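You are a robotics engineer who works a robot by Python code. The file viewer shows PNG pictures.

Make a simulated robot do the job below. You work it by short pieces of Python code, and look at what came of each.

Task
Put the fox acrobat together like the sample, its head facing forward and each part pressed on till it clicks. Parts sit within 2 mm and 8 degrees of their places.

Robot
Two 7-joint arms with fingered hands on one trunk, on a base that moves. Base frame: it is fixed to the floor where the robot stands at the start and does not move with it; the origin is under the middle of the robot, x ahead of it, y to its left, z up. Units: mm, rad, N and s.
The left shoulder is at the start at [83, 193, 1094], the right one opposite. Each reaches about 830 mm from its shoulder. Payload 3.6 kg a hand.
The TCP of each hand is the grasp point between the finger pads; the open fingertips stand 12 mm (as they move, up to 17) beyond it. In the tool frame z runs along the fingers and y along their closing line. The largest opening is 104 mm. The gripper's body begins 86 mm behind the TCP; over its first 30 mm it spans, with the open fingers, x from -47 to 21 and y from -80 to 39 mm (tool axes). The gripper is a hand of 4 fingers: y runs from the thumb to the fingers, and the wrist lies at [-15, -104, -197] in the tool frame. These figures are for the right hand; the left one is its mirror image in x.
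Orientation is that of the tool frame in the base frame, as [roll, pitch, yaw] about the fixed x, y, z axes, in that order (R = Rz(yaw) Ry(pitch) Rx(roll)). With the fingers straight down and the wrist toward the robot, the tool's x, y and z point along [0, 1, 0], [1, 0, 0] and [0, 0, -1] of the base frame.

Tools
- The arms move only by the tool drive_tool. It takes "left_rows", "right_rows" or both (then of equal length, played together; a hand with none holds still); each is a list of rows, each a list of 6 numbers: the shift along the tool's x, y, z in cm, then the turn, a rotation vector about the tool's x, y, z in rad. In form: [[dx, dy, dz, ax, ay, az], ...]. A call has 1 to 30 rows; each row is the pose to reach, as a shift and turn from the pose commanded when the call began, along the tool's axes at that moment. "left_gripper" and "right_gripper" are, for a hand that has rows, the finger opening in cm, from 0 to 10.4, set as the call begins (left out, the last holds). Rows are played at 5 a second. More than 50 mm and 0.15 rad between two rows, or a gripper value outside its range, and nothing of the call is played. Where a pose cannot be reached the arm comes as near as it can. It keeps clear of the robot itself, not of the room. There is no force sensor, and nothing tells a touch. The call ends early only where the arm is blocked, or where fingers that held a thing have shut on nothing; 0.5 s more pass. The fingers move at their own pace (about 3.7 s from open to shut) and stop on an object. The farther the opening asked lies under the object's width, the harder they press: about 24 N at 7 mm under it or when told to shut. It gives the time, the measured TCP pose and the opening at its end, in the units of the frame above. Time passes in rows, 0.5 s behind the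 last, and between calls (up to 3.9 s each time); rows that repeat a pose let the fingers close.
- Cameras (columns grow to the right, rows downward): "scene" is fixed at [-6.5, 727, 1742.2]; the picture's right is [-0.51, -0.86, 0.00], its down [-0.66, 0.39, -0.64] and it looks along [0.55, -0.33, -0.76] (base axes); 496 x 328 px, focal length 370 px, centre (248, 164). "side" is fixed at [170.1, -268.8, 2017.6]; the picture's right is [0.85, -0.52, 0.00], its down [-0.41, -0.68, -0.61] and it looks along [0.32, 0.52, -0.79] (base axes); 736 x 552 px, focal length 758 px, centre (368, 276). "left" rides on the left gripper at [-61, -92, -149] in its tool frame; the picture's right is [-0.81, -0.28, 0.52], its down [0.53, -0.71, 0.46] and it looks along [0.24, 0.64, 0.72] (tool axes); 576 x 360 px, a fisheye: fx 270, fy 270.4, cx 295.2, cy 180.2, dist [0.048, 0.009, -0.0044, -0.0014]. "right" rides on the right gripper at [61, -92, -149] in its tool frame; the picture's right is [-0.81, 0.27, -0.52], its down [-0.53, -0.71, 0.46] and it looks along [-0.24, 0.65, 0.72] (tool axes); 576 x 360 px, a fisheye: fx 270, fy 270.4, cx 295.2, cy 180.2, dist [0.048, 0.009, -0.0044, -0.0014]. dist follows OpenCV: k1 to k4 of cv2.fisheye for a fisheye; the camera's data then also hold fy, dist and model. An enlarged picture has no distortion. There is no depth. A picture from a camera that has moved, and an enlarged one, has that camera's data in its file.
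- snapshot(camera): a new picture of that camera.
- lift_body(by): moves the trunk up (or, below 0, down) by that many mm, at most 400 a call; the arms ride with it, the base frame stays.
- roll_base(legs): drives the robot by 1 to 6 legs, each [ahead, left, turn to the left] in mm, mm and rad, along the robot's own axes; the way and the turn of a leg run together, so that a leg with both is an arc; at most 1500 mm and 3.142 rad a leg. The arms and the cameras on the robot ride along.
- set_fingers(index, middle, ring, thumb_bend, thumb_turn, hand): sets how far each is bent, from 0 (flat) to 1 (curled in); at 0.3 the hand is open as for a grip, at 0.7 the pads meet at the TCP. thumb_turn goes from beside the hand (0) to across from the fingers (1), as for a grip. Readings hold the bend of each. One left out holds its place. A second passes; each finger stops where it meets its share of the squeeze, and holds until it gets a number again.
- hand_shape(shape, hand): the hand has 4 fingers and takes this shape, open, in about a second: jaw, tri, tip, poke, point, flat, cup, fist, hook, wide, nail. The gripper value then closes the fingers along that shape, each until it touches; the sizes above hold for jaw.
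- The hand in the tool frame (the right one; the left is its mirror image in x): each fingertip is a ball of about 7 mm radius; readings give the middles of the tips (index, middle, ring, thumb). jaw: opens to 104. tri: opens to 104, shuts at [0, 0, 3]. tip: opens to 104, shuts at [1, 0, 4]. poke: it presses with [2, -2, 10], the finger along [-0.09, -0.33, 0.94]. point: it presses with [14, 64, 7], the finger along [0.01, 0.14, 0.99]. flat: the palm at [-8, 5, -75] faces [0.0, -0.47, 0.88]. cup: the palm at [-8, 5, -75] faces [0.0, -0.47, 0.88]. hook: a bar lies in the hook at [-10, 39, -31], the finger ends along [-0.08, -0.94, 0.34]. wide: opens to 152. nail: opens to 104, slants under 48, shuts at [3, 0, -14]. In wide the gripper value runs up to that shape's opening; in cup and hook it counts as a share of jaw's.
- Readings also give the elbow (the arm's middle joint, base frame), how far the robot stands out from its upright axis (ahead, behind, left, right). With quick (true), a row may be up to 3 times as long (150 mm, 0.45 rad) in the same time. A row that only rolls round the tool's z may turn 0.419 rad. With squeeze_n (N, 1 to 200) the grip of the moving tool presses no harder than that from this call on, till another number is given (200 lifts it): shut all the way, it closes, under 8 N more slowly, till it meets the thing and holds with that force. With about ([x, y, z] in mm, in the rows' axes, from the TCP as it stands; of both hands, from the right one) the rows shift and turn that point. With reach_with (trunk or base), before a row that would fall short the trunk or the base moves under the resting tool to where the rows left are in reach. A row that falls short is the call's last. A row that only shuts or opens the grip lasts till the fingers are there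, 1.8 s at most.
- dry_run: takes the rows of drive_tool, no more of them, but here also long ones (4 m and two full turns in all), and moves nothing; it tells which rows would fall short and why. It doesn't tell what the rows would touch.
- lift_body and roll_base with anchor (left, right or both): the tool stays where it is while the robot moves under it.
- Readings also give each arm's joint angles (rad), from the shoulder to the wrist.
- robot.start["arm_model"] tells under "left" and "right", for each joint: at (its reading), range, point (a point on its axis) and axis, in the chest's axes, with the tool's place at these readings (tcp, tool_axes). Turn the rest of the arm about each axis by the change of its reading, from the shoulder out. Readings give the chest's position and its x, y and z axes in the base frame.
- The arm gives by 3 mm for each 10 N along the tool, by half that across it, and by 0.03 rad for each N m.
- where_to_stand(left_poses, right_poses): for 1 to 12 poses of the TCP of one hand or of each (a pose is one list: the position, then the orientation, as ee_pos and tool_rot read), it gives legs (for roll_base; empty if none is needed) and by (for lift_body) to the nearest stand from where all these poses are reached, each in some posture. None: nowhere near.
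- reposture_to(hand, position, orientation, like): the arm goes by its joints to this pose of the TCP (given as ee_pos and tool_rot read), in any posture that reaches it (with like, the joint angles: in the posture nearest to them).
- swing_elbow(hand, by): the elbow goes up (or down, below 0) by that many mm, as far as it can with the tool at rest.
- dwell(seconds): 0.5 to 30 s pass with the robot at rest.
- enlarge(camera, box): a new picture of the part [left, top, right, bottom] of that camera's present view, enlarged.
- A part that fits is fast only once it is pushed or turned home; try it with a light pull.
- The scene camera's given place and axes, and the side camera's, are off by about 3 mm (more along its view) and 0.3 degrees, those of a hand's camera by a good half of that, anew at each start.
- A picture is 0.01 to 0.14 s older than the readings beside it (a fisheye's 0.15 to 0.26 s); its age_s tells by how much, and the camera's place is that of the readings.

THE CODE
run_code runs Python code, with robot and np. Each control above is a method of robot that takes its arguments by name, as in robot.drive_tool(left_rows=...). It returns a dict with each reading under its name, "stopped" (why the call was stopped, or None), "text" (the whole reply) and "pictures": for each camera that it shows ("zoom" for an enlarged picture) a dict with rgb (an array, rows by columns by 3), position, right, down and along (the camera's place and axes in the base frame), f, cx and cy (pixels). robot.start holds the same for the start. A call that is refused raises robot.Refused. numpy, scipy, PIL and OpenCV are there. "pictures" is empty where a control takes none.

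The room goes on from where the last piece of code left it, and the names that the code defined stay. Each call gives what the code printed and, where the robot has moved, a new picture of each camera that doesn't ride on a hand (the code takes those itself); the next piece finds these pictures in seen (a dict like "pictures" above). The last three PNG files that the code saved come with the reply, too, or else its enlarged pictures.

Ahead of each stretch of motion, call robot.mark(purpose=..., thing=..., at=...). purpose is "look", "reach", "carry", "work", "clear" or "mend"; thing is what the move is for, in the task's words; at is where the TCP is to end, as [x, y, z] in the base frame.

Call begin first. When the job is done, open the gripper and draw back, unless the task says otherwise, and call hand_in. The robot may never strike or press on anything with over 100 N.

Request:
begin()

```text
The code runs in /workdir/runs/start0.
clock: 0.0
left_ee_pos: [290.9, 444.9, 1120.8]
left_tool_rot: [-3.14, 0.0, 1.57]
left_opening: 103.6
left_shape: jaw
left_bend: [0.3, 0.3, 0.3, 0.3, 0.97]
left_fingertips: [[-6.1, 58.2, 3.3], [10.7, 59.3, 3.6], [28.1, 60.4, 0.1], [-0.5, -59.2, 2.6]]
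left_joint angles: [-0.01, 1.349, 1.696, 2.046, 1.723, -2.011, 0.281]
left_elbow: [56.8, 503.2, 1061.2]
right_ee_pos: [353.9, 35.1, 1063.8]
right_tool_rot: [-3.141, 0.001, 1.572]
right_opening: 103.6
right_shape: jaw
right_bend: [0.3, 0.3, 0.3, 0.3, 0.97]
right_fingertips: [[5.8, 57.1, 3.3], [-11.2, 58.7, 3.7], [-27.8, 59.5, -0.1], [0.0, -58.6, 1.9]]
right_joint angles: [2.473, 0.22, -1.178, 2.227, -1.637, 2.011, -1.213]
right_elbow: [375.2, -234.0, 1202.1]
trunk travel left (down, up): [-326.0, 211.0]
robot x, y, heading: [1.2, 0.4, 0.0]
stands out: [449.0, 279.0, 569.0, 308.0]
chest position: [65.6, -0.1, 1105.8]
chest axes: [[0.8391, 0.0, -0.544], [0.0, 1.0, 0.0], [0.544, 0.0, 0.8391]]
at 0 s; pictures: scene, side
```

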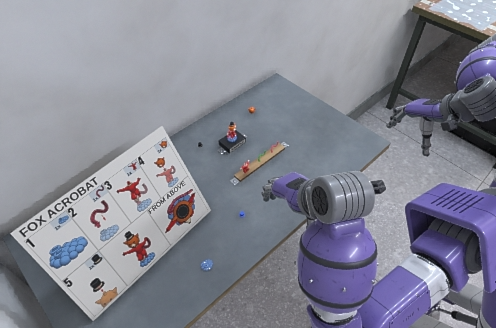

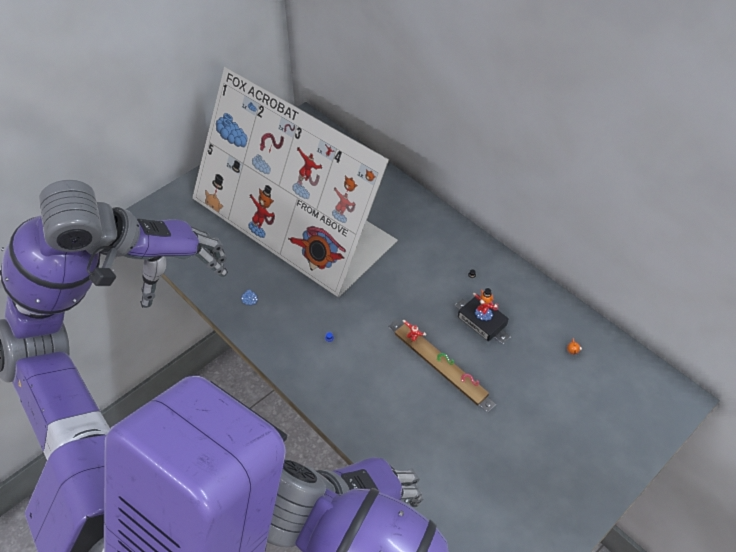

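```python
from PIL import Image
import cv2, json
print(robot.start.keys())
def sv(p,name):
    Image.fromarray(p['rgb']).save(name)
r=robot.enlarge(camera='side',box=[180,55,410,305]); z=r['pictures']['zoom']; print({k:(v if k!='rgb' else v.shape) for k,v in z.items()}); sv(z,'a.png')
r=robot.enlarge(camera='side',box=[380,300,510,420]); sv(r['pictures']['zoom'],'b.png')
r=robot.enlarge(camera='side',box=[440,260,530,350]); sv(r['pictures']['zoom'],'c.png')
print(robot.start['arm_model'])
```

```text
dict_keys(['stopped', 'text', 'clock', 'left_ee_pos', 'left_tool_rot', 'left_opening', 'left_shape', 'left_bend', 'left_fingertips', 'left_joint angles', 'left_elbow', 'right_ee_pos', 'right_tool_rot', 'right_opening', 'right_shape', 'right_bend', 'right_fingertips', 'right_joint angles', 'right_elbow', 'trunk travel left (down, up)', 'robot x, y, heading', 'stands out', 'chest position', 'chest axes', 'pictures', 'arm_model'])
{'position': array([ 170.1, -268.8, 2017.6]), 'right': array([ 0.8527, -0.5224,  0.    ]), 'down': array([-0.4147, -0.677 , -0.6081]), 'along': array([ 0.3176,  0.5185, -0.7939]), 'f': 1674.3, 'cx': 529.2, 'cy': 488.0, 'age_s': 0.065, 'rgb': (552, 736, 3)}
{'left': {'at': [-0.01117, 1.34914, 1.69733, 2.04535, 1.72194, -2.0101, 0.28152], 'range': [[-1.15192, 2.96706], [-0.40143, 2.56563], [-2.56563, 2.56563], [0.03491, 2.51327], [-2.86234, 2.86234], [-2.00713, 2.00713], [-3.00197, 3.00197]], 'point': [[20.0, 124.6, 0.0], [20.0, 192.6, 0.0], [19.8, 283.9, -20.6], [15.9, 503.3, -40.3], [4.9, 508.3, 55.6], [-14.9, 459.0, 244.1], [36.7, 459.0, 225.2]], 'axis': [[0.0, -1.0, 0.0], [0.9999, 0.0, -0.0112], [0.0025, -0.9755, 0.2199], [0.9933, 0.0277, 0.1119], [0.1014, 0.2517, -0.9625], [-0.0954, -0.9605, -0.2613], [-0.9394, 0.0, 0.3429]], 'slides': [False, False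, False, False, False, False, False], 'tcp': [180.0, 444.1, 135.3], 'tool_axes': [[0.0001, 1.0, 0.0003], [0.8392, -0.0003, 0.5439], [0.5439, 0.0002, -0.8392]]}, 'right': {'at': [2.47261, 0.22044, -1.17827, 2.22669, -1.63747, 2.00992, -1.21248], 'range': [[-1.15192, 2.96706], [-0.40143, 2.56563], [-2.56563, 2.56563], [0.03491, 2.51327], [-2.86234, 2.86234], [-2.00713, 2.00713], [-3.00197, 3.00197]], 'point': [[20.0, -124.6, 0.0], [20.0, -192.6, 0.0], [76.6, -213.1, 71.6], [203.7, -234.5, 250.3], [167.8, -145.4, 261.0], [68.5, 20.6, 231.0], [120.1, 20.6, 212.2]], 'axis': [[0.0, -1.0, 0.0], [0.7844, 0.0, -0.6202], [0.6052, -0.2187, 0.7654], [-0.7766, -0.3732, 0.5075], [-0.5075, 0.8479, -0.1532], [-0.3206, -0.3508, -0.8798], [0.9397, -0.0008, -0.3421]], 'slides': [False, False, False, False, False, False, False], 'tcp': [263.5, 35.4, 122.4], 'tool_axes': [[0.0008, 1.0, -0.0003], [0.8387, -0.0005, 0.5446], [0.5446, -0.0007, -0.8387]]}}
at 0 s; pictures: a.png, b.png, c.png
```

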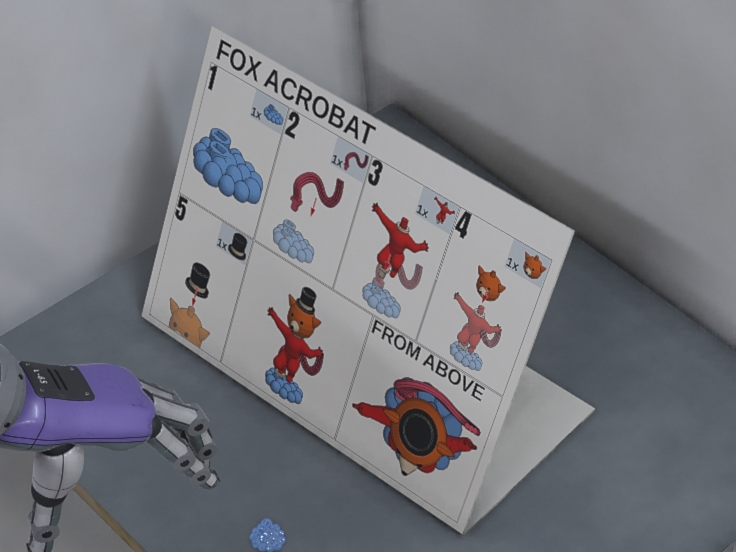

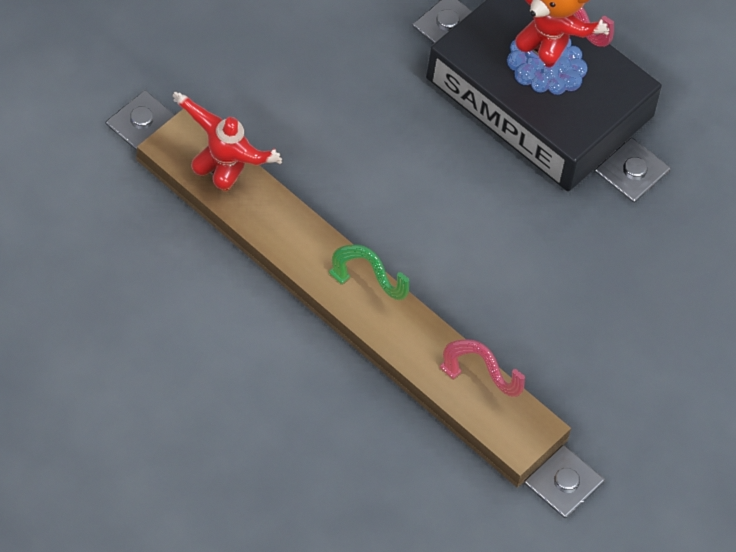

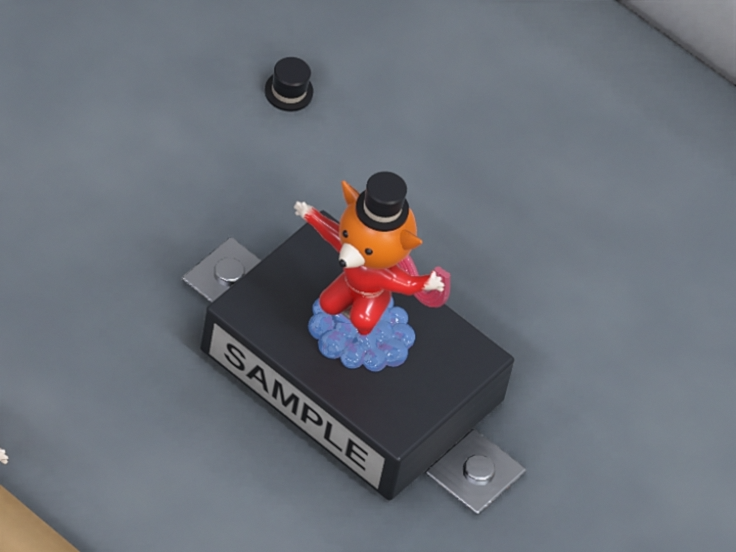

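```python
def zoom(cam,box,name=None):
    z=robot.enlarge(camera=cam,box=[float(b) for b in box])['pictures']['zoom']
    if name: sv(z,name)
    return z
zoom('side',[200,85,300,185],'a.png');zoom('side',[280,125,390,235],'b.png');zoom('side',[190,150,290,250],'c.png')
```

```text
at 0 s; pictures: a.png, b.png, c.png
```

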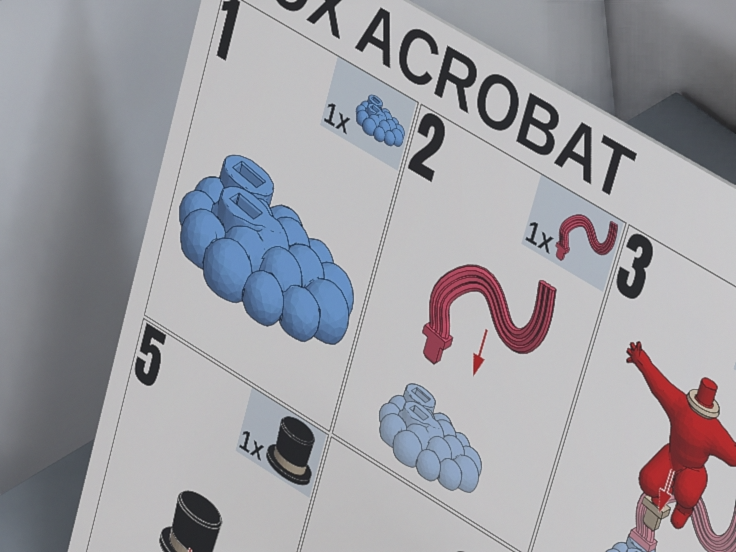

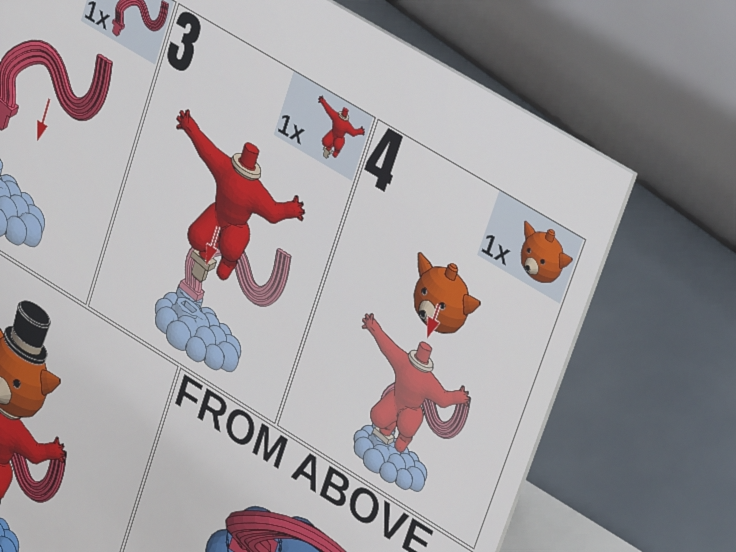

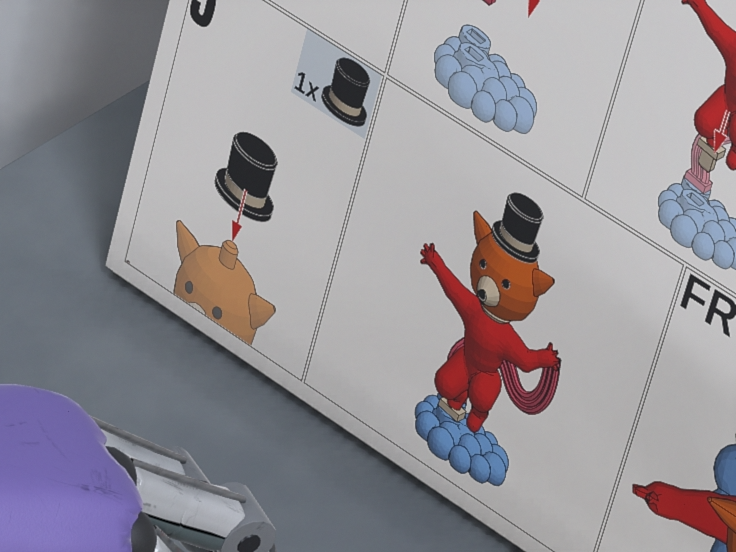

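```python
zoom('scene',[15,185,135,285],'a.png');zoom('scene',[90,130,215,280],'b.png');zoom('side',[280,210,360,280],'c.png')
```

```text
at 0 s; pictures: a.png, b.png, c.png
```

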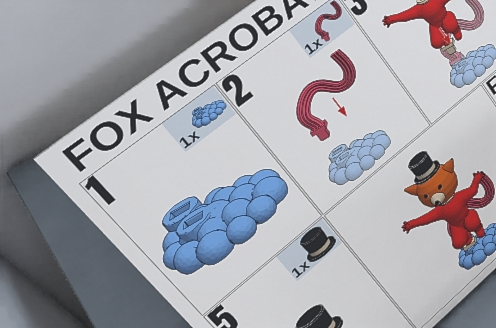

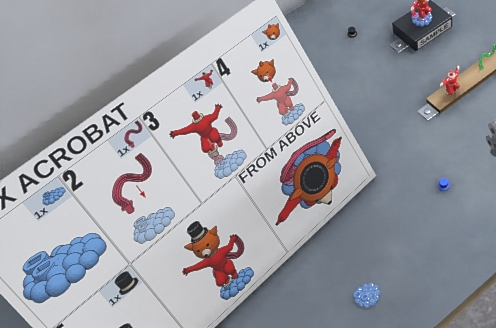

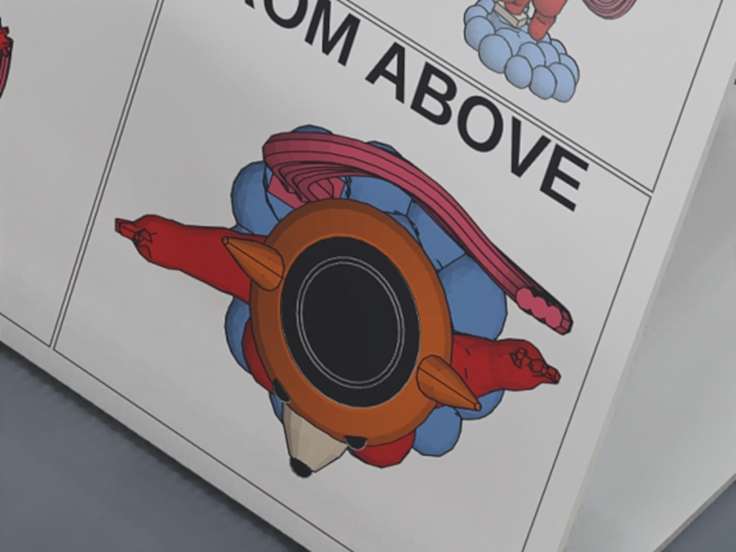

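```python
def zc(cam,u,v,w,name=None):
    W,H=(736,552) if cam=='side' else ((496,328) if cam=='scene' else (576,360))
    h=w*H/W
    return zoom(cam,[u-w/2,v-h/2,u+w/2,v+h/2],name)
Z={}
Z['base_s']=zc('side',249,297,40,'a.png')
Z['head_s']=zc('side',574,347,40,'b.png')
Z['base_c']=zc('scene',207,265,30,'c.png')
for k,z in Z.items(): print(k,{k:(v if k!='rgb' else v.shape) for k,v in z.items()})
```

```text
base_s {'position': array([ 170.1, -268.8, 2017.6]), 'right': array([ 0.8527, -0.5224,  0.    ]), 'down': array([-0.4147, -0.677 , -0.6081]), 'along': array([ 0.3176,  0.5185, -0.7939]), 'f': 12132.9, 'cx': 2272.0, 'cy': -60.0, 'age_s': 0.065, 'rgb': (552, 736, 3)}
head_s {'position': array([ 170.1, -268.8, 2017.6]), 'right': array([ 0.8527, -0.5224,  0.    ]), 'down': array([-0.4147, -0.677 , -0.6081]), 'along': array([ 0.3176,  0.5185, -0.7939]), 'f': 12132.9, 'cx': -2928.0, 'cy': -860.0, 'age_s': 0.065, 'rgb': (552, 736, 3)}
base_c {'position': array([  -6.5,  727. , 1742.2]), 'right': array([-0.511 , -0.8596,  0.    ]), 'down': array([-0.6574,  0.3908, -0.6443]), 'along': array([ 0.5538, -0.3292, -0.7648]), 'f': 5920.2, 'cx': 904.0, 'cy': -1452.0, 'age_s': 0.075, 'rgb': (328, 496, 3)}
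at 0 s; pictures: a.png, b.png, c.png
```

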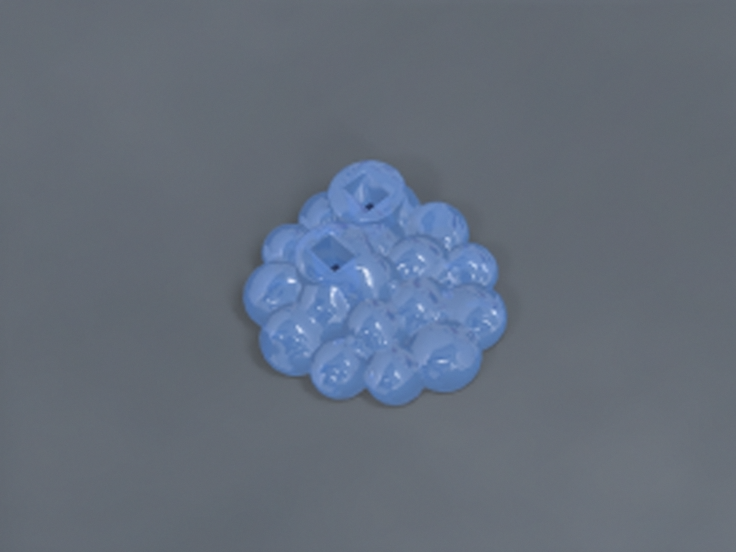

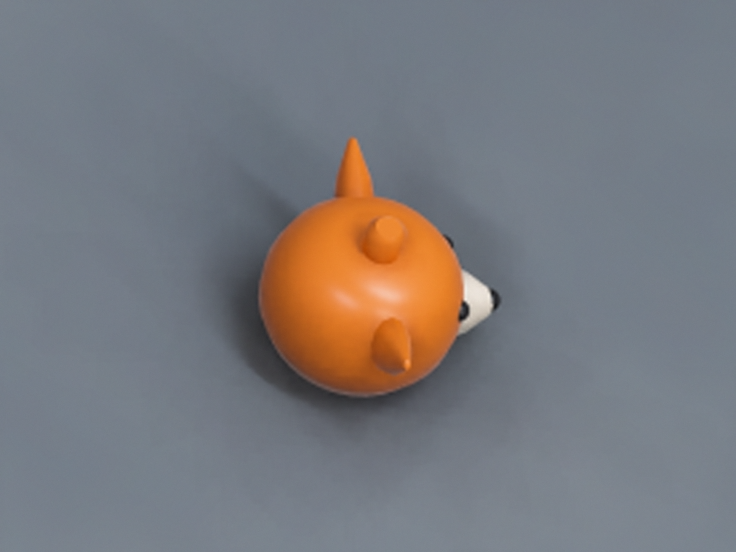

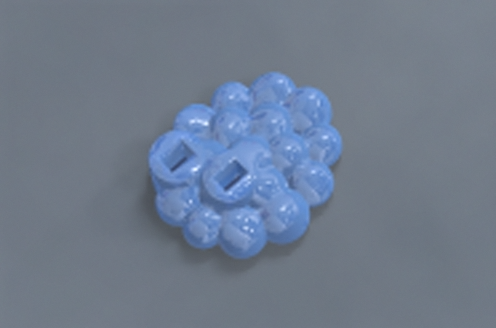

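```python
Z['body_s']=zc('side',413,330,46,'a.png')
Z['tail_s']=zc('side',470,379,46,'b.png')
Z['samp_s']=zc('side',486,304,50,'c.png')
```

```text
at 0 s; pictures: a.png, b.png, c.png
```

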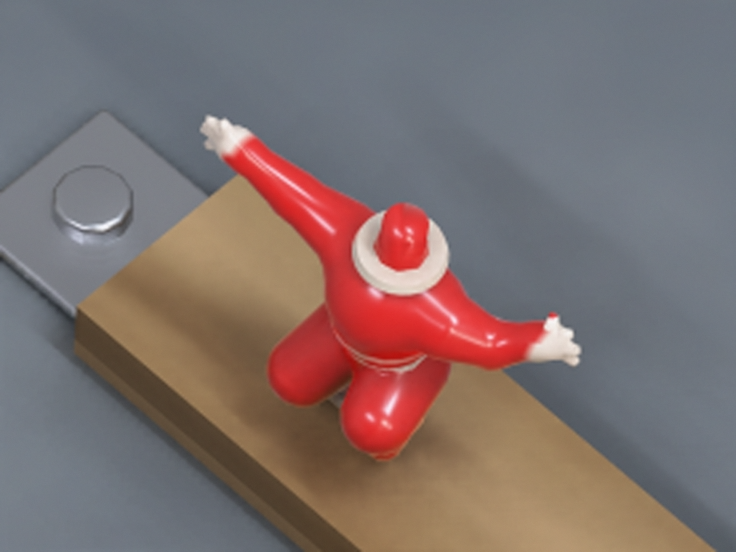

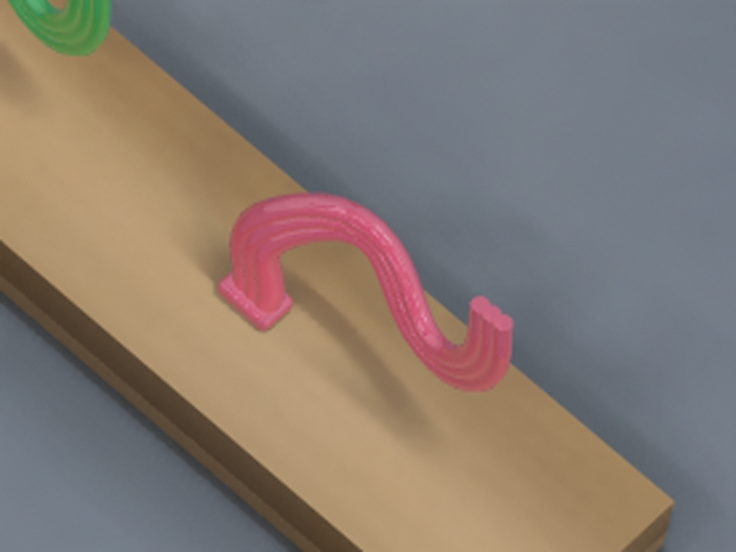

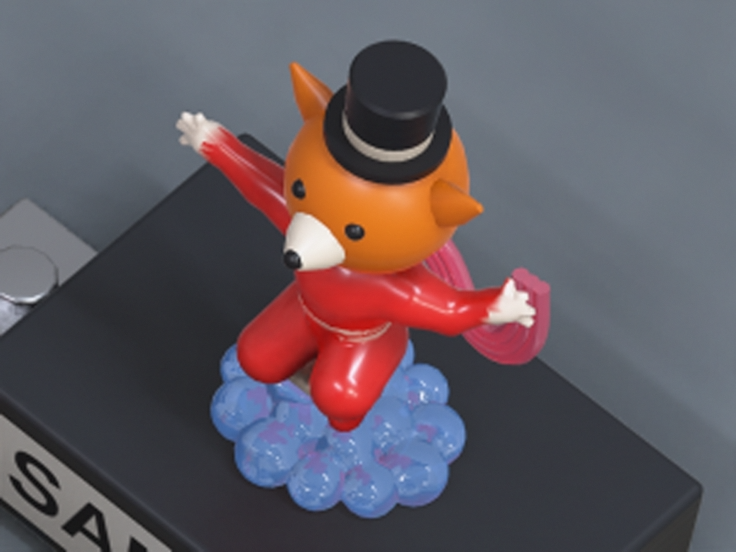

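```python
Z['body_c']=zc('scene',246,167,31,'a.png')
Z['tail_c']=zc('scene',274,148,31,'b.png')
Z['samp_c']=zc('scene',232,132,40,'c.png')
```

```text
at 0 s; pictures: a.png, b.png, c.png
```

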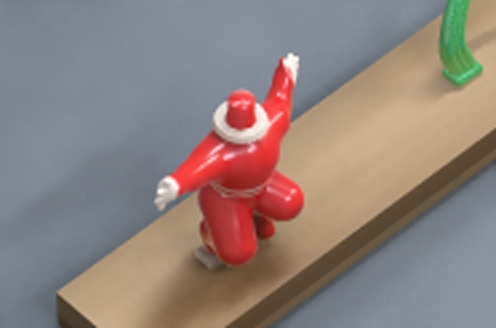

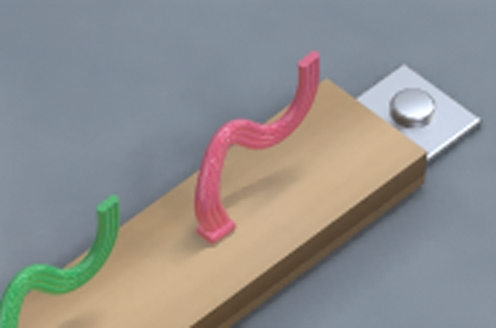

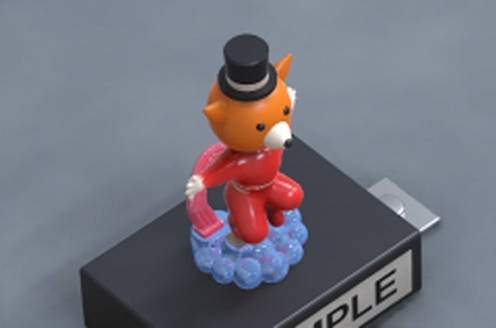

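```python
Z['head_c']=zc('scene',252,110,31,'a.png')
Z['hat_c']=zc('scene',200,144,31,'b.png')
Z['hat_s']=zc('side',472,273,46,'c.png')
```

```text
at 0 s; pictures: a.png, b.png, c.png
```

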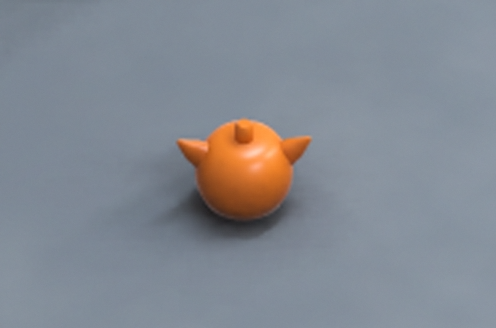

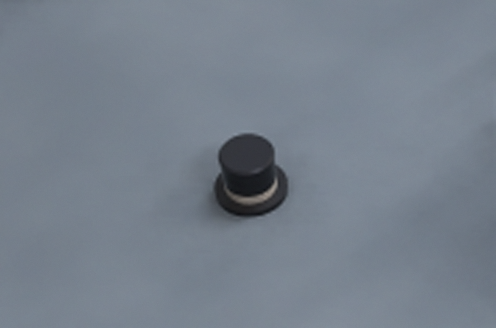

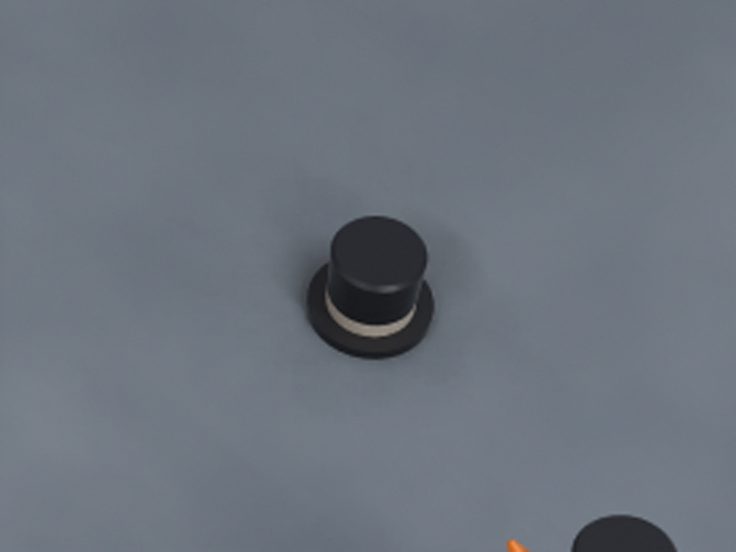

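```python
np.set_printoptions(precision=2,suppress=True,linewidth=150)
def ray(p,u,v):
    if 'dist' in p and p.get('dist') is not None and np.any(p['dist']):
        K=np.array([[p['f'],0,p['cx']],[0,p.get('fy',p['f']),p['cy']],[0,0,1.]])
        x,y=cv2.fisheye.undistortPoints(np.array([[[u,v]]],float),K,np.array(p['dist'],float))[0,0]
    else:
        x,y=(u-p['cx'])/p['f'],(v-p['cy'])/p['f']
    d=x*np.array(p['right'])+y*np.array(p['down'])+np.array(p['along'])
    return np.array(p['position'],float),d/np.linalg.norm(d)
def proj(p,X):
    X=np.atleast_2d(X)-np.array(p['position'])
    c=np.stack([X@p['right'],X@p['down'],X@p['along']],1)
    if 'dist' in p and p.get('dist') is not None and np.any(p['dist']):
        K=np.array([[p['f'],0,p['cx']],[0,p.get('fy',p['f']),p['cy']],[0,0,1.]])
        return cv2.fisheye.distortPoints((c[:,:2]/c[:,2:])[None],K,np.array(p['dist'],float))[0].squeeze()
    return np.stack([p['cx']+p['f']*c[:,0]/c[:,2],p['cy']+p['f']*c[:,1]/c[:,2]],1).squeeze()
def tri(*obs):
    A=np.zeros((3,3));b=np.zeros(3);R=[]
    for p,u,v in obs:
        o,d=ray(p,u,v);M=np.eye(3)-np.outer(d,d);A+=M;b+=M@o;R.append((o,M))
    X=np.linalg.solve(A,b)
    return X,[M@(o-X) for o,M in R]
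def onz(p,u,v,z):
    o,d=ray(p,u,v);return o+d*(z-o[2])/d[2]
pts={'sockT':[('base_s',365,190),('base_c',177,156)],
'sockB':[('base_s',331,251),('base_c',229,174)],
'neck':[('body_s',404,217),('body_c',241,97)],
'handR':[('body_s',212,128),('body_c',162,196)],
'handL':[('body_s',570,345),('body_c',291,62)],
'tailtip':[('tail_s',492,312),('tail_c',309,58)],
'tailcorner':[('tail_s',222,286),('tail_c',215,238)],
'headpeg':[('head_s',388,227),('head_c',243,124)],
'ear1':[('head_s',353,139),('head_c',178,140)],
'ear2':[('head_s',408,366),('head_c',311,137)],
'hattop':[('hat_s',379,252),('hat_c',246,154)],
'shat':[('samp_s',397,78),('samp_c',246,49)],
'snose':[('samp_s',292,259),('samp_c',288,143)],
'sear1':[('samp_s',293,63),('samp_c',205,110)],
'sear2':[('samp_s',482,210),('samp_c',291,55)],
'shandR':[('samp_s',186,123),('samp_c',190,188)],
}
for k,o in pts.items():
    X,r=tri(*[(Z[n],u,v) for n,u,v in o]);print(k,X,r[0])
L0=robot.snapshot(camera='left')['pictures']['left'];R0=robot.snapshot(camera='right')['pictures']['right']
sv(L0,'a.png');sv(R0,'b.png')
print({k:(v if k!='rgb' else v.shape) for k,v in L0.items()})
```

```text
sockT [431.   610.53 807.55] [1.59 0.46 0.68]
sockB [423.48 604.41 807.53] [1.45 0.42 0.61]
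neck [648.85 347.43 850.6 ] [1.1  0.37 0.65]
handR [638.36 371.72 846.09] [1.25 0.42 0.73]
handL [660.35 329.   838.65] [1.05 0.35 0.62]
tailtip [684.62 199.85 836.82] [0.79 0.26 0.45]
tailcorner [672.67 229.74 808.6 ] [0.9 0.3 0.5]
headpeg [894.72 176.01 818.4 ] [0.83 0.32 0.62]
ear1 [902.19 189.25 813.72] [0.8  0.31 0.6 ]
ear2 [886.9  161.97 813.9 ] [0.77 0.29 0.57]
hattop [838.94 420.19 806.68] [1.36 0.53 1.05]
shat [786.8  318.39 897.61] [1.   0.38 0.75]
snose [771.43 315.   873.98] [1.04 0.39 0.75]
sear1 [783.46 333.36 885.53] [1.16 0.44 0.86]
sear2 [790.41 303.   884.99] [1.02 0.39 0.76]
shandR [776.2  342.71 867.11] [1.09 0.41 0.79]
{'position': array([ 200. ,  382.3, 1271.2]), 'right': array([-0.28, -0.81, -0.52]), 'down': array([-0.71,  0.53, -0.46]), 'along': array([ 0.64,  0.24, -0.73]), 'f': 270.0, 'cx': 295.2, 'cy': 180.2, 'fy': 270.4, 'dist': array([ 0.05,  0.01, -0.  , -0.  ]), 'model': 'fisheye', 'age_s': 0.222, 'rgb': (360, 576, 3)}
at 0 s; pictures: a.png, b.png
```

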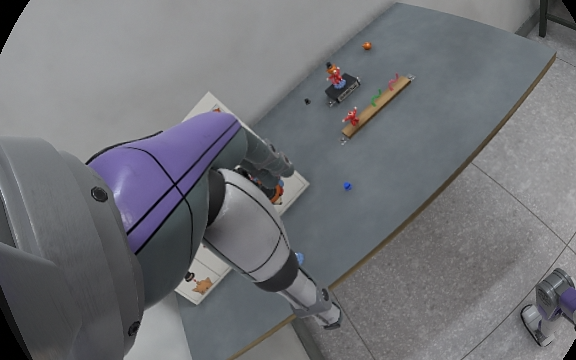

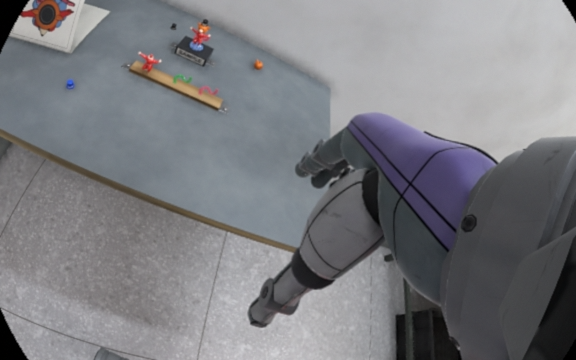

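```python
S0=robot.start['pictures']['side'];C0=robot.start['pictures']['scene']
zz=zoom('side',[180,55,410,305])
cs=[(212,27),(575,232),(462,534),(142,316)]
zc2=zoom('scene',[0,120,220,328],'c.png')
print({k:(v if k!='rgb' else v.shape) for k,v in zc2.items()})
cc=[(10,235),(163,126),(211,210),(93,322)]
P=[tri((zz,*a),(C0,*b))[0] for a,b in zip(cs,cc)]
print(np.array(P));print([np.linalg.norm(P[i]-P[(i+1)%4]) for i in range(4)])
for n,(u,v) in {'t1':(720,402),'t2':(128,210),'t3':(350,462),'t4':(160,272),'t5':(300,100),'t6':(600,545)}.items(): print(n,onz(S0,u,v,795))
for n,(u,v) in {'c1':(277,73),'c2':(390,144),'c3':(187,326)}.items(): print(n,onz(C0,u,v,795))
print('bluehat',onz(S0,329,337,800))
# rectify
ex=(P[1]-P[0]+P[2]-P[3])/2;ey=(P[3]-P[0]+P[2]-P[1])/2;o=np.mean(P,0)-ex/2-ey/2
s=4;W=int(np.linalg.norm(ex)*s);H=int(np.linalg.norm(ey)*s)
gu,gv=np.meshgrid(np.arange(W)/W,np.arange(H)/H)
X=o+gu.reshape(-1,1)*ex+gv.reshape(-1,1)*ey
card=np.zeros((H,W,3),np.uint8)
for u in (245,345):
  for v in (105,180,255):
    z=zc('side',u,v,120);q=proj(z,X).reshape(H,W,2).astype(np.float32)
    im=cv2.remap(z['rgb'],q[...,0],q[...,1],cv2.INTER_CUBIC)
    m=(q[...,0]>3)&(q[...,0]<732)&(q[...,1]>3)&(q[...,1]<548);card[m]=im[m]
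Image.fromarray(card[:H*3//5]).save('a.png');Image.fromarray(card[H//2:]).save('b.png');print(card.shape)
```

```text
{'position': array([  -6.5,  727. , 1742.2]), 'right': array([-0.51, -0.86,  0.  ]), 'down': array([-0.66,  0.39, -0.64]), 'along': array([ 0.55, -0.33, -0.76]), 'f': 583.5, 'cx': 391.1, 'cy': 69.4, 'age_s': 0.075, 'rgb': (328, 496, 3)}
[[ 580.84  959.09 1057.48]
 [ 719.67  559.43 1059.36]
 [ 576.36  510.86  803.15]
 [ 437.75  907.1   801.72]]
[np.float64(423.0874204373081), np.float64(297.5558783953564), np.float64(419.78487714036646), np.float64(297.64016656604207)]
t1 [1050.58  -45.42  795.  ]
t2 [308.4  956.75 795.  ]
t3 [423.73 204.19 795.  ]
t4 [302.91 760.01 795.  ]
t5 [ 802.01 1084.37  795.  ]
t6 [ 692.47 -125.29  795.  ]
c1 [1048.64  -42.66  795.  ]
c2 [ 503.74 -155.65  795.  ]
c3 [310.36 712.18 795.  ]
bluehat [517.38 440.4  800.  ]
(1190, 1685, 3)
at 0 s; pictures: c.png, a.png, b.png
```

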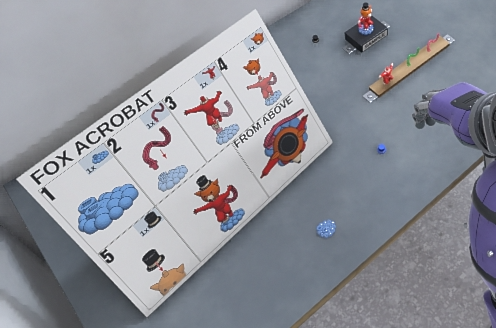

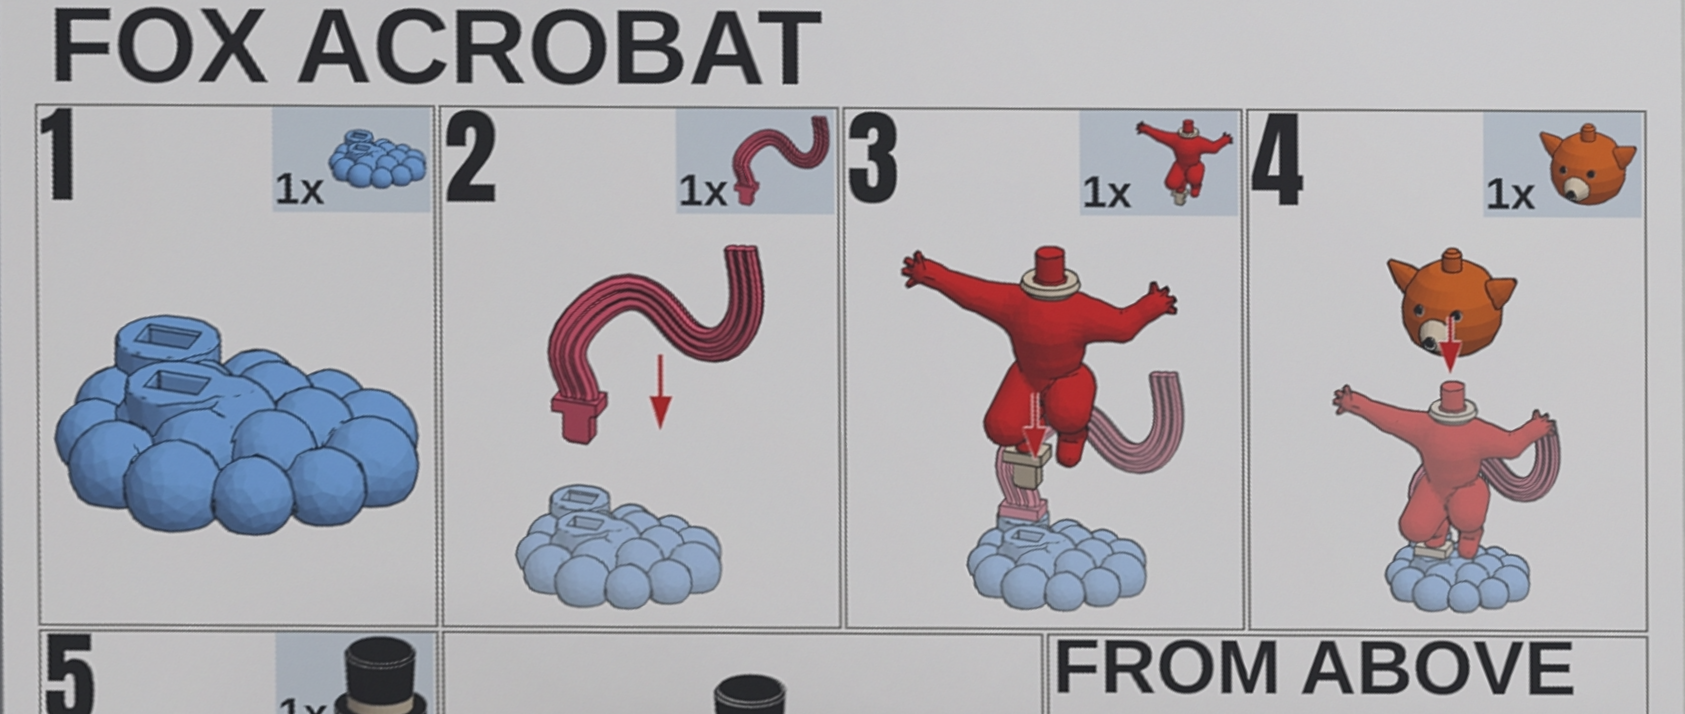

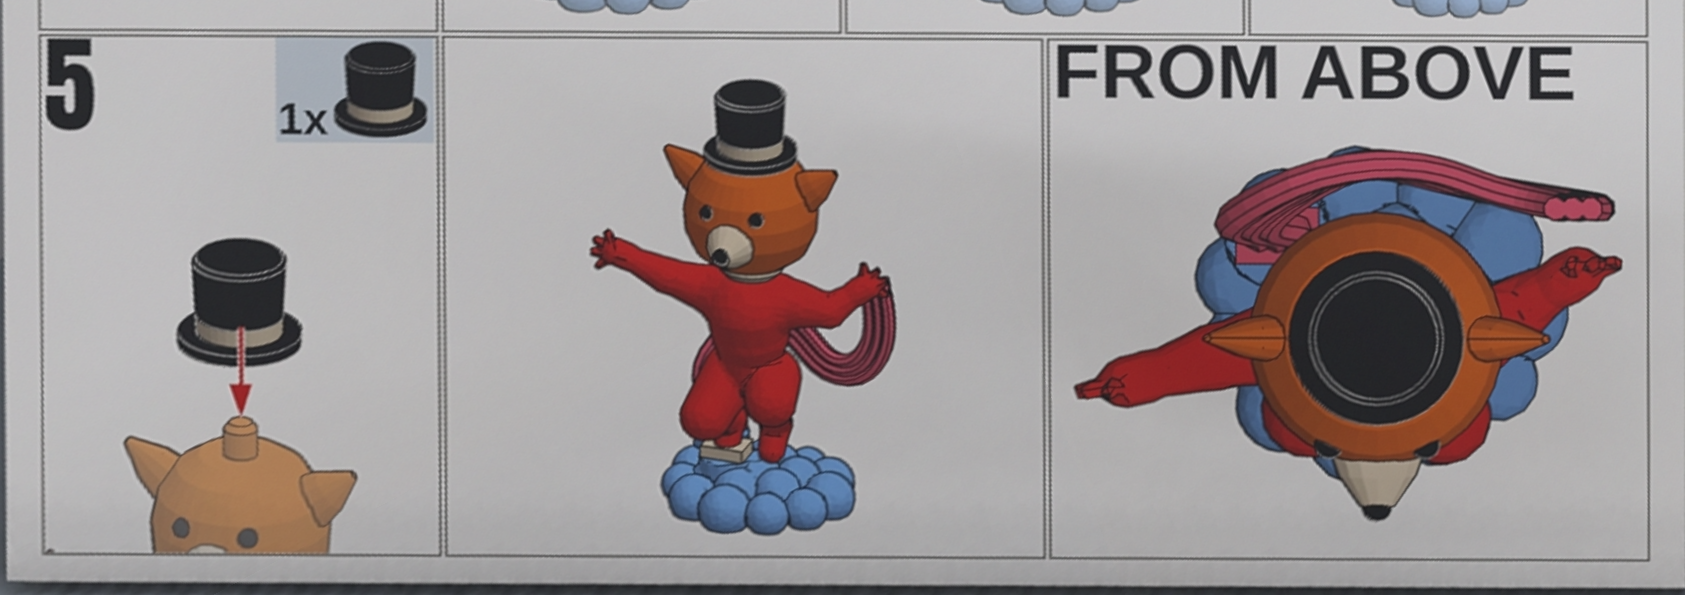

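```python
zc('side',185,260,125,'a.png')
zr=zc('right',310,235,320,'b.png');print({k:(v if k!='rgb' else v.shape) for k,v in zr.items()})
zc('scene',415,125,90,'c.png')
for c in [(345,192),(363,175),(389,196),(370,212),(309,251),(328,234),(353,255),(335,272)]: print(onz(Z['base_s'],*c,808))
for c in [(160,162),(182,140),(195,150),(173,173),(212,181),(234,158),(247,169),(225,191)]: print(onz(Z['base_c'],*c,807))
```

```text
{'position': array([ 262. ,   98.6, 1214. ]), 'right': array([ 0.27, -0.81,  0.52]), 'down': array([-0.71, -0.53, -0.46]), 'along': array([ 0.65, -0.24, -0.72]), 'f': 389.2, 'cx': 254.3, 'cy': 182.9, 'age_s': 0.205, 'rgb': (576, 576, 3)}
[430.39 612.17 808.  ]
[433.44 613.36 808.  ]
[434.76 608.78 808.  ]
[431.68 607.79 808.  ]
[422.65 606.35 808.  ]
[425.78 607.47 808.  ]
[427.   602.97 808.  ]
[423.98 601.79 808.  ]
[429.84 613.01 807.  ]
[431.5  608.09 807.  ]
[428.77 607.   807.  ]
[426.96 612.   807.  ]
[422.34 607.01 807.  ]
[424.13 602.   807.  ]
[421.26 601.01 807.  ]
[419.63 605.93 807.  ]
at 0 s; pictures: a.png, b.png, c.png
```

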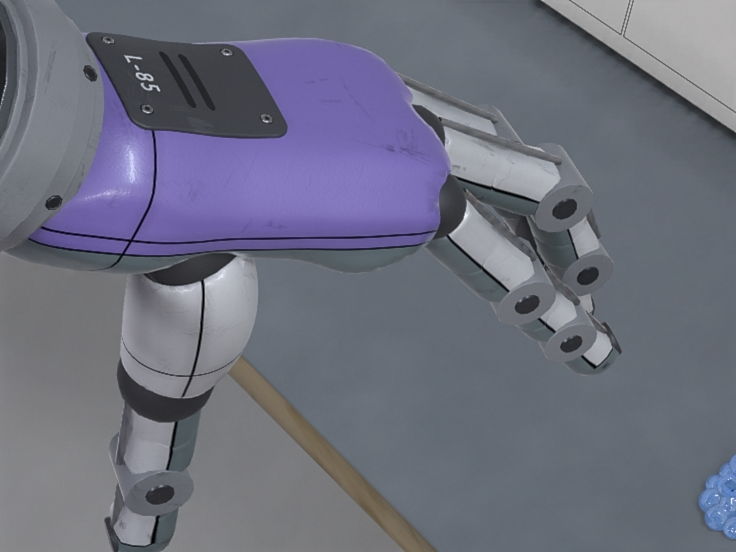

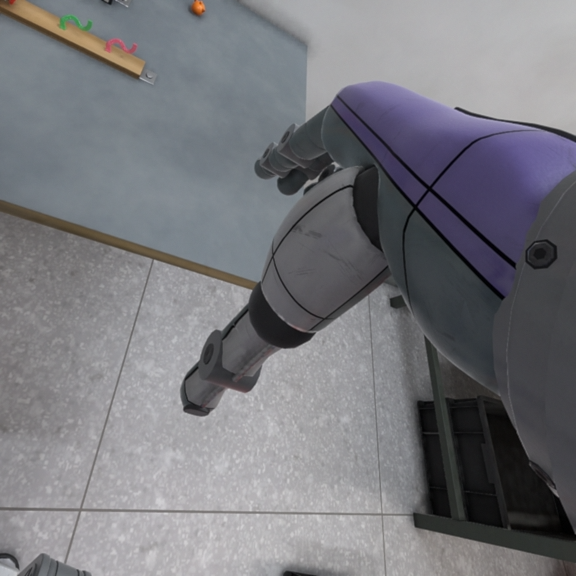

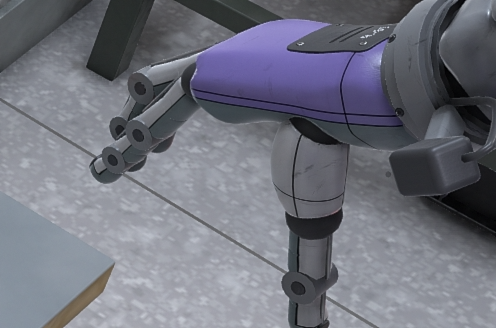

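```python
def zat(cam,X,w,name=None,p=None):
    if p is None: p=robot.snapshot(camera=cam)['pictures'][cam]
    u,v=proj(p,np.array(X,float))
    if cam in('left','right'): return zoom(cam,[u-w/2,v-w/2,u+w/2,v+w/2],name)
    return zc(cam,u,v,w,name)
def tile(zs,name):
    H=max(z['rgb'].shape[0] for z in zs)
    Image.fromarray(np.hstack([np.pad(z['rgb'],((0,H-z['rgb'].shape[0]),(0,0),(0,0))) for z in zs])).save(name)
for c,p,s in(('left',L0,'l'),('right',R0,'r')):
    Z['body_'+s]=zat(c,[648,348,835],36,p=p);Z['tail_'+s]=zat(c,[678,215,822],36,p=p);Z['head_'+s]=zat(c,[894,176,808],36,p=p);Z['samp_'+s]=zat(c,[785,318,860],40,p=p)
tile([Z['body_l'],Z['body_r']],'a.png');tile([Z['tail_l'],Z['tail_r']],'b.png');tile([Z['samp_l'],Z['samp_r']],'c.png')
print({k:(v if k!='rgb' else v.shape) for k,v in Z['tail_r'].items()})
```

```text
{'position': array([ 262. ,   98.6, 1214. ]), 'right': array([ 0.27, -0.81,  0.52]), 'down': array([-0.71, -0.53, -0.46]), 'along': array([ 0.65, -0.24, -0.72]), 'f': 2148.7, 'cx': 1046.0, 'cy': 1033.7, 'age_s': 0.205, 'rgb': (576, 576, 3)}
at 0 s; pictures: a.png, b.png, c.png
```

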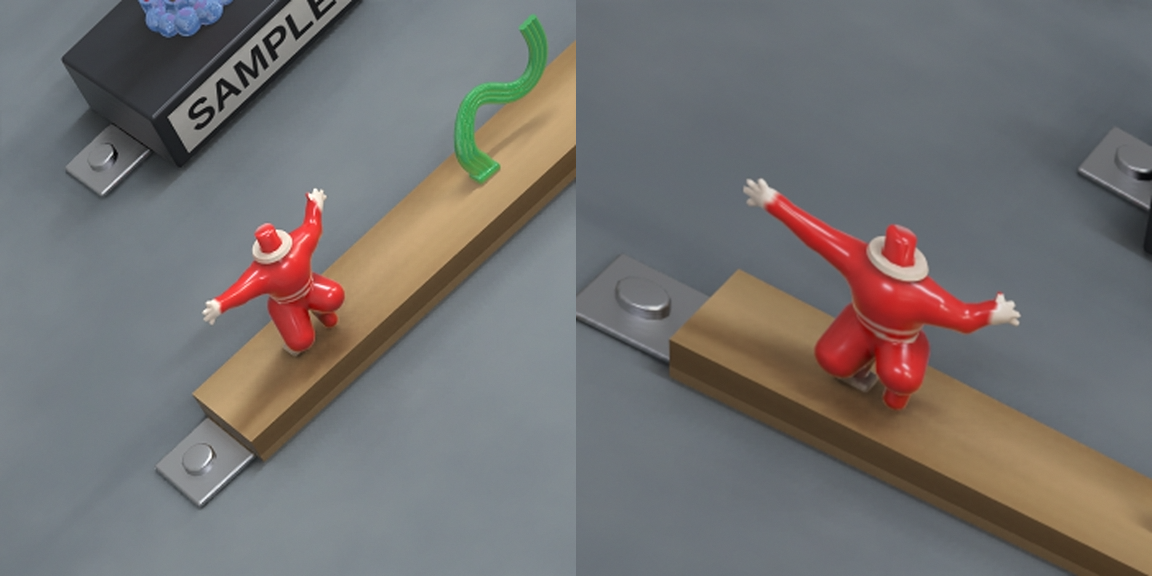

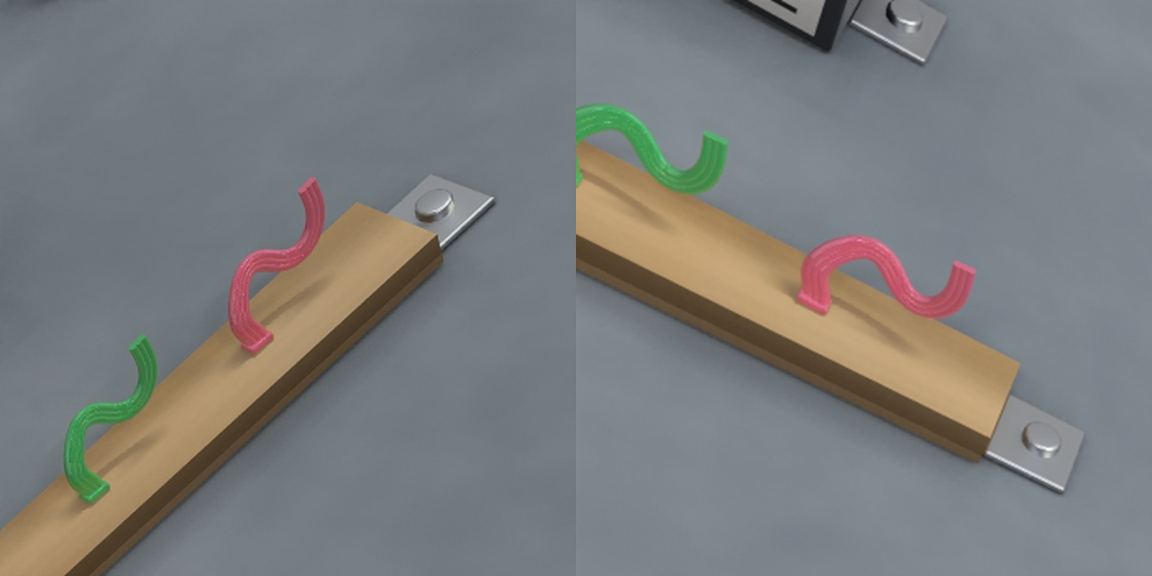

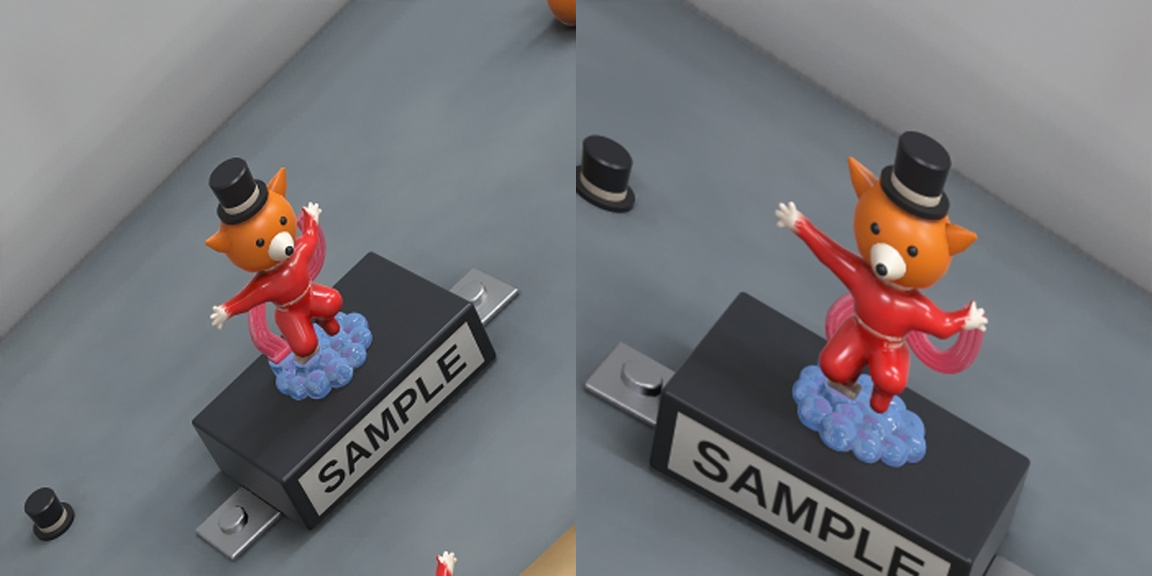

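```python
from scipy.spatial.transform import Rotation as Rot, Slerp
from scipy.optimize import least_squares
for k,z in Z.items():
    z['cam']={'s':'side','c':'scene','l':'left','r':'right'}[k[-1]]; z['pose']=None if k[-1] in 'sc' else z['cam']+'0'
pts['neck']+=[('body_l',265,228),('body_r',900-576,231)]
pts['tailtip']+=[('tail_l',308,186),('tail_r',964-576,267)]
pts['tailcorner']+=[('tail_l',254,349),('tail_r',796-576,298)]
pts['shat']+=[('samp_l',228,171),('samp_r',925-576,146)]
pts['snose']+=[('samp_l',289,251),('samp_r',881-576,269)]
pts['sear1']+=[('samp_l',206,242),('samp_r',850-576,158)]
pts['sear2']+=[('samp_l',284,168),('samp_r',975-576,237)]
pts['bolt1']=[('body_s',93,199),('body_l',198,457),('body_r',643-576,296)]
pts['bolt2']=[('tail_c',412,103),('tail_l',434,203),('tail_r',1043-576,437)]
pts['rk1']=[('body_s',78,307),('body_l',254,441),('body_r',670-576,338)]
pts['rk2']=[('body_c',57,291),('body_l',193,394),('body_r',739-576,269)]
pts['rk3']=[('tail_s',673,503),('tail_c',326,79),('tail_l',357,203),('tail_r',1019-576,364)]
pts['rk4']=[('tail_c',427,155),('tail_l',437,236),('tail_r',986-576,439)]
pts['rk4b']=[('tail_c',425,184),('tail_l',443,258),('tail_r',979-576,461)]
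for k in('handR','handL','shandR'): pts.pop(k)
CC={c:np.zeros(6) for c in('side','scene','left','right')};PC={}
def cor(z,CC_=None,PC_=None):
    CC_=CC if CC_ is None else CC_;PC_=PC if PC_ is None else PC_
    d=CC_[z['cam']]+PC_.get(z['pose'],0)
    M=np.stack([z['right'],z['down'],z['along']],1)
    M2=M@Rot.from_rotvec(d[3:]/1000).as_matrix()
    q=dict(z);q.update(position=z['position']+M@d[:3],right=M2[:,0],down=M2[:,1],along=M2[:,2]);return q
def BA(pts,posesig={},verbose=True):
    names=list(pts);cams=list(CC);poses=sorted({Z[o[0]]['pose'] for v in pts.values() for o in v}-{None})
    X0=[tri(*[(cor(Z[n]),u,v) for n,u,v in pts[k]])[0] for k in names]
    x0=np.concatenate([np.concatenate([CC[c] for c in cams]),np.zeros(6*len(poses)),np.ravel(X0)])
    def un(x):
        return {c:x[6*i:6*i+6] for i,c in enumerate(cams)},{p:x[24+6*i:30+6*i] for i,p in enumerate(poses)},dict(zip(names,x[24+6*len(poses):].reshape(-1,3)))
    def f(x):
        cc,pc,X=un(x);r=[];cz={}
        for k in names:
            for n,u,v in pts[k]:
                if n not in cz: cz[n]=cor(Z[n],cc,pc)
                r+=list((proj(cz[n],X[k])-[u,v])/(2. if Z[n]['pose'] is None else 1.2))
        for c in cams: r+=list(cc[c]/(np.array([2.5,2.5,4,4,4,4])*(1 if c in('side','scene') else .55)))
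        for p in poses: r+=list(pc[p]/posesig.get(p,np.array([.3,.3,.3,1,1,1])))
        return np.array(r)
    s=least_squares(f,x0);cc,pc,X=un(s.x);CC.update(cc);PC.update(pc)
    if verbose:
        print('rms',np.sqrt(np.mean(s.fun**2)),np.abs(s.fun).max());print(cc);print(pc)
        for k in names: print(k,X[k])
    return X
XW=BA(pts)
d=XW['bolt1']-XW['bolt2'];print(np.degrees(np.arctan2(d[1],d[0]))-90)
```

```text
rms 0.43152961898937703 1.8153618979429922
{'side': array([ 0.08, -0.21,  2.13, -0.34,  1.22, -2.43]), 'scene': array([ 0.13, -1.73, -0.1 ,  2.35, -0.67,  3.57]), 'left': array([-0.37,  0.96,  1.55, -1.28,  0.03,  0.63]), 'right': array([ 0.91,  0.42, -0.79,  0.3 ,  0.48, -0.67])}
{'left0': array([-0.02,  0.05,  0.03, -0.27,  0.01,  0.13]), 'right0': array([ 0.04,  0.02, -0.01,  0.06,  0.1 , -0.14])}
sockT [434.3  609.21 807.72]
sockB [426.75 603.09 807.65]
neck [650.79 345.68 853.4 ]
tailtip [686.4  198.64 839.57]
tailcorner [674.66 228.69 811.13]
headpeg [895.39 174.82 822.89]
ear1 [902.81 188.01 818.21]
ear2 [887.6  160.81 818.33]
hattop [840.35 418.46 810.53]
shat [787.55 316.66 901.9 ]
snose [772.91 313.55 877.2 ]
sear1 [784.92 331.79 888.85]
sear2 [791.61 301.63 888.51]
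bolt1 [641.26 393.92 802.87]
bolt2 [691.38 165.65 802.96]
rk1 [628.76 378.45 809.62]
rk2 [658.3  385.21 808.95]
rk3 [702.88 180.78 808.67]
rk4 [673.14 174.81 808.88]
rk4b [673.66 174.34 800.  ]
12.385523239632775
at 0 s; pictures: none, as the robot has not moved
```

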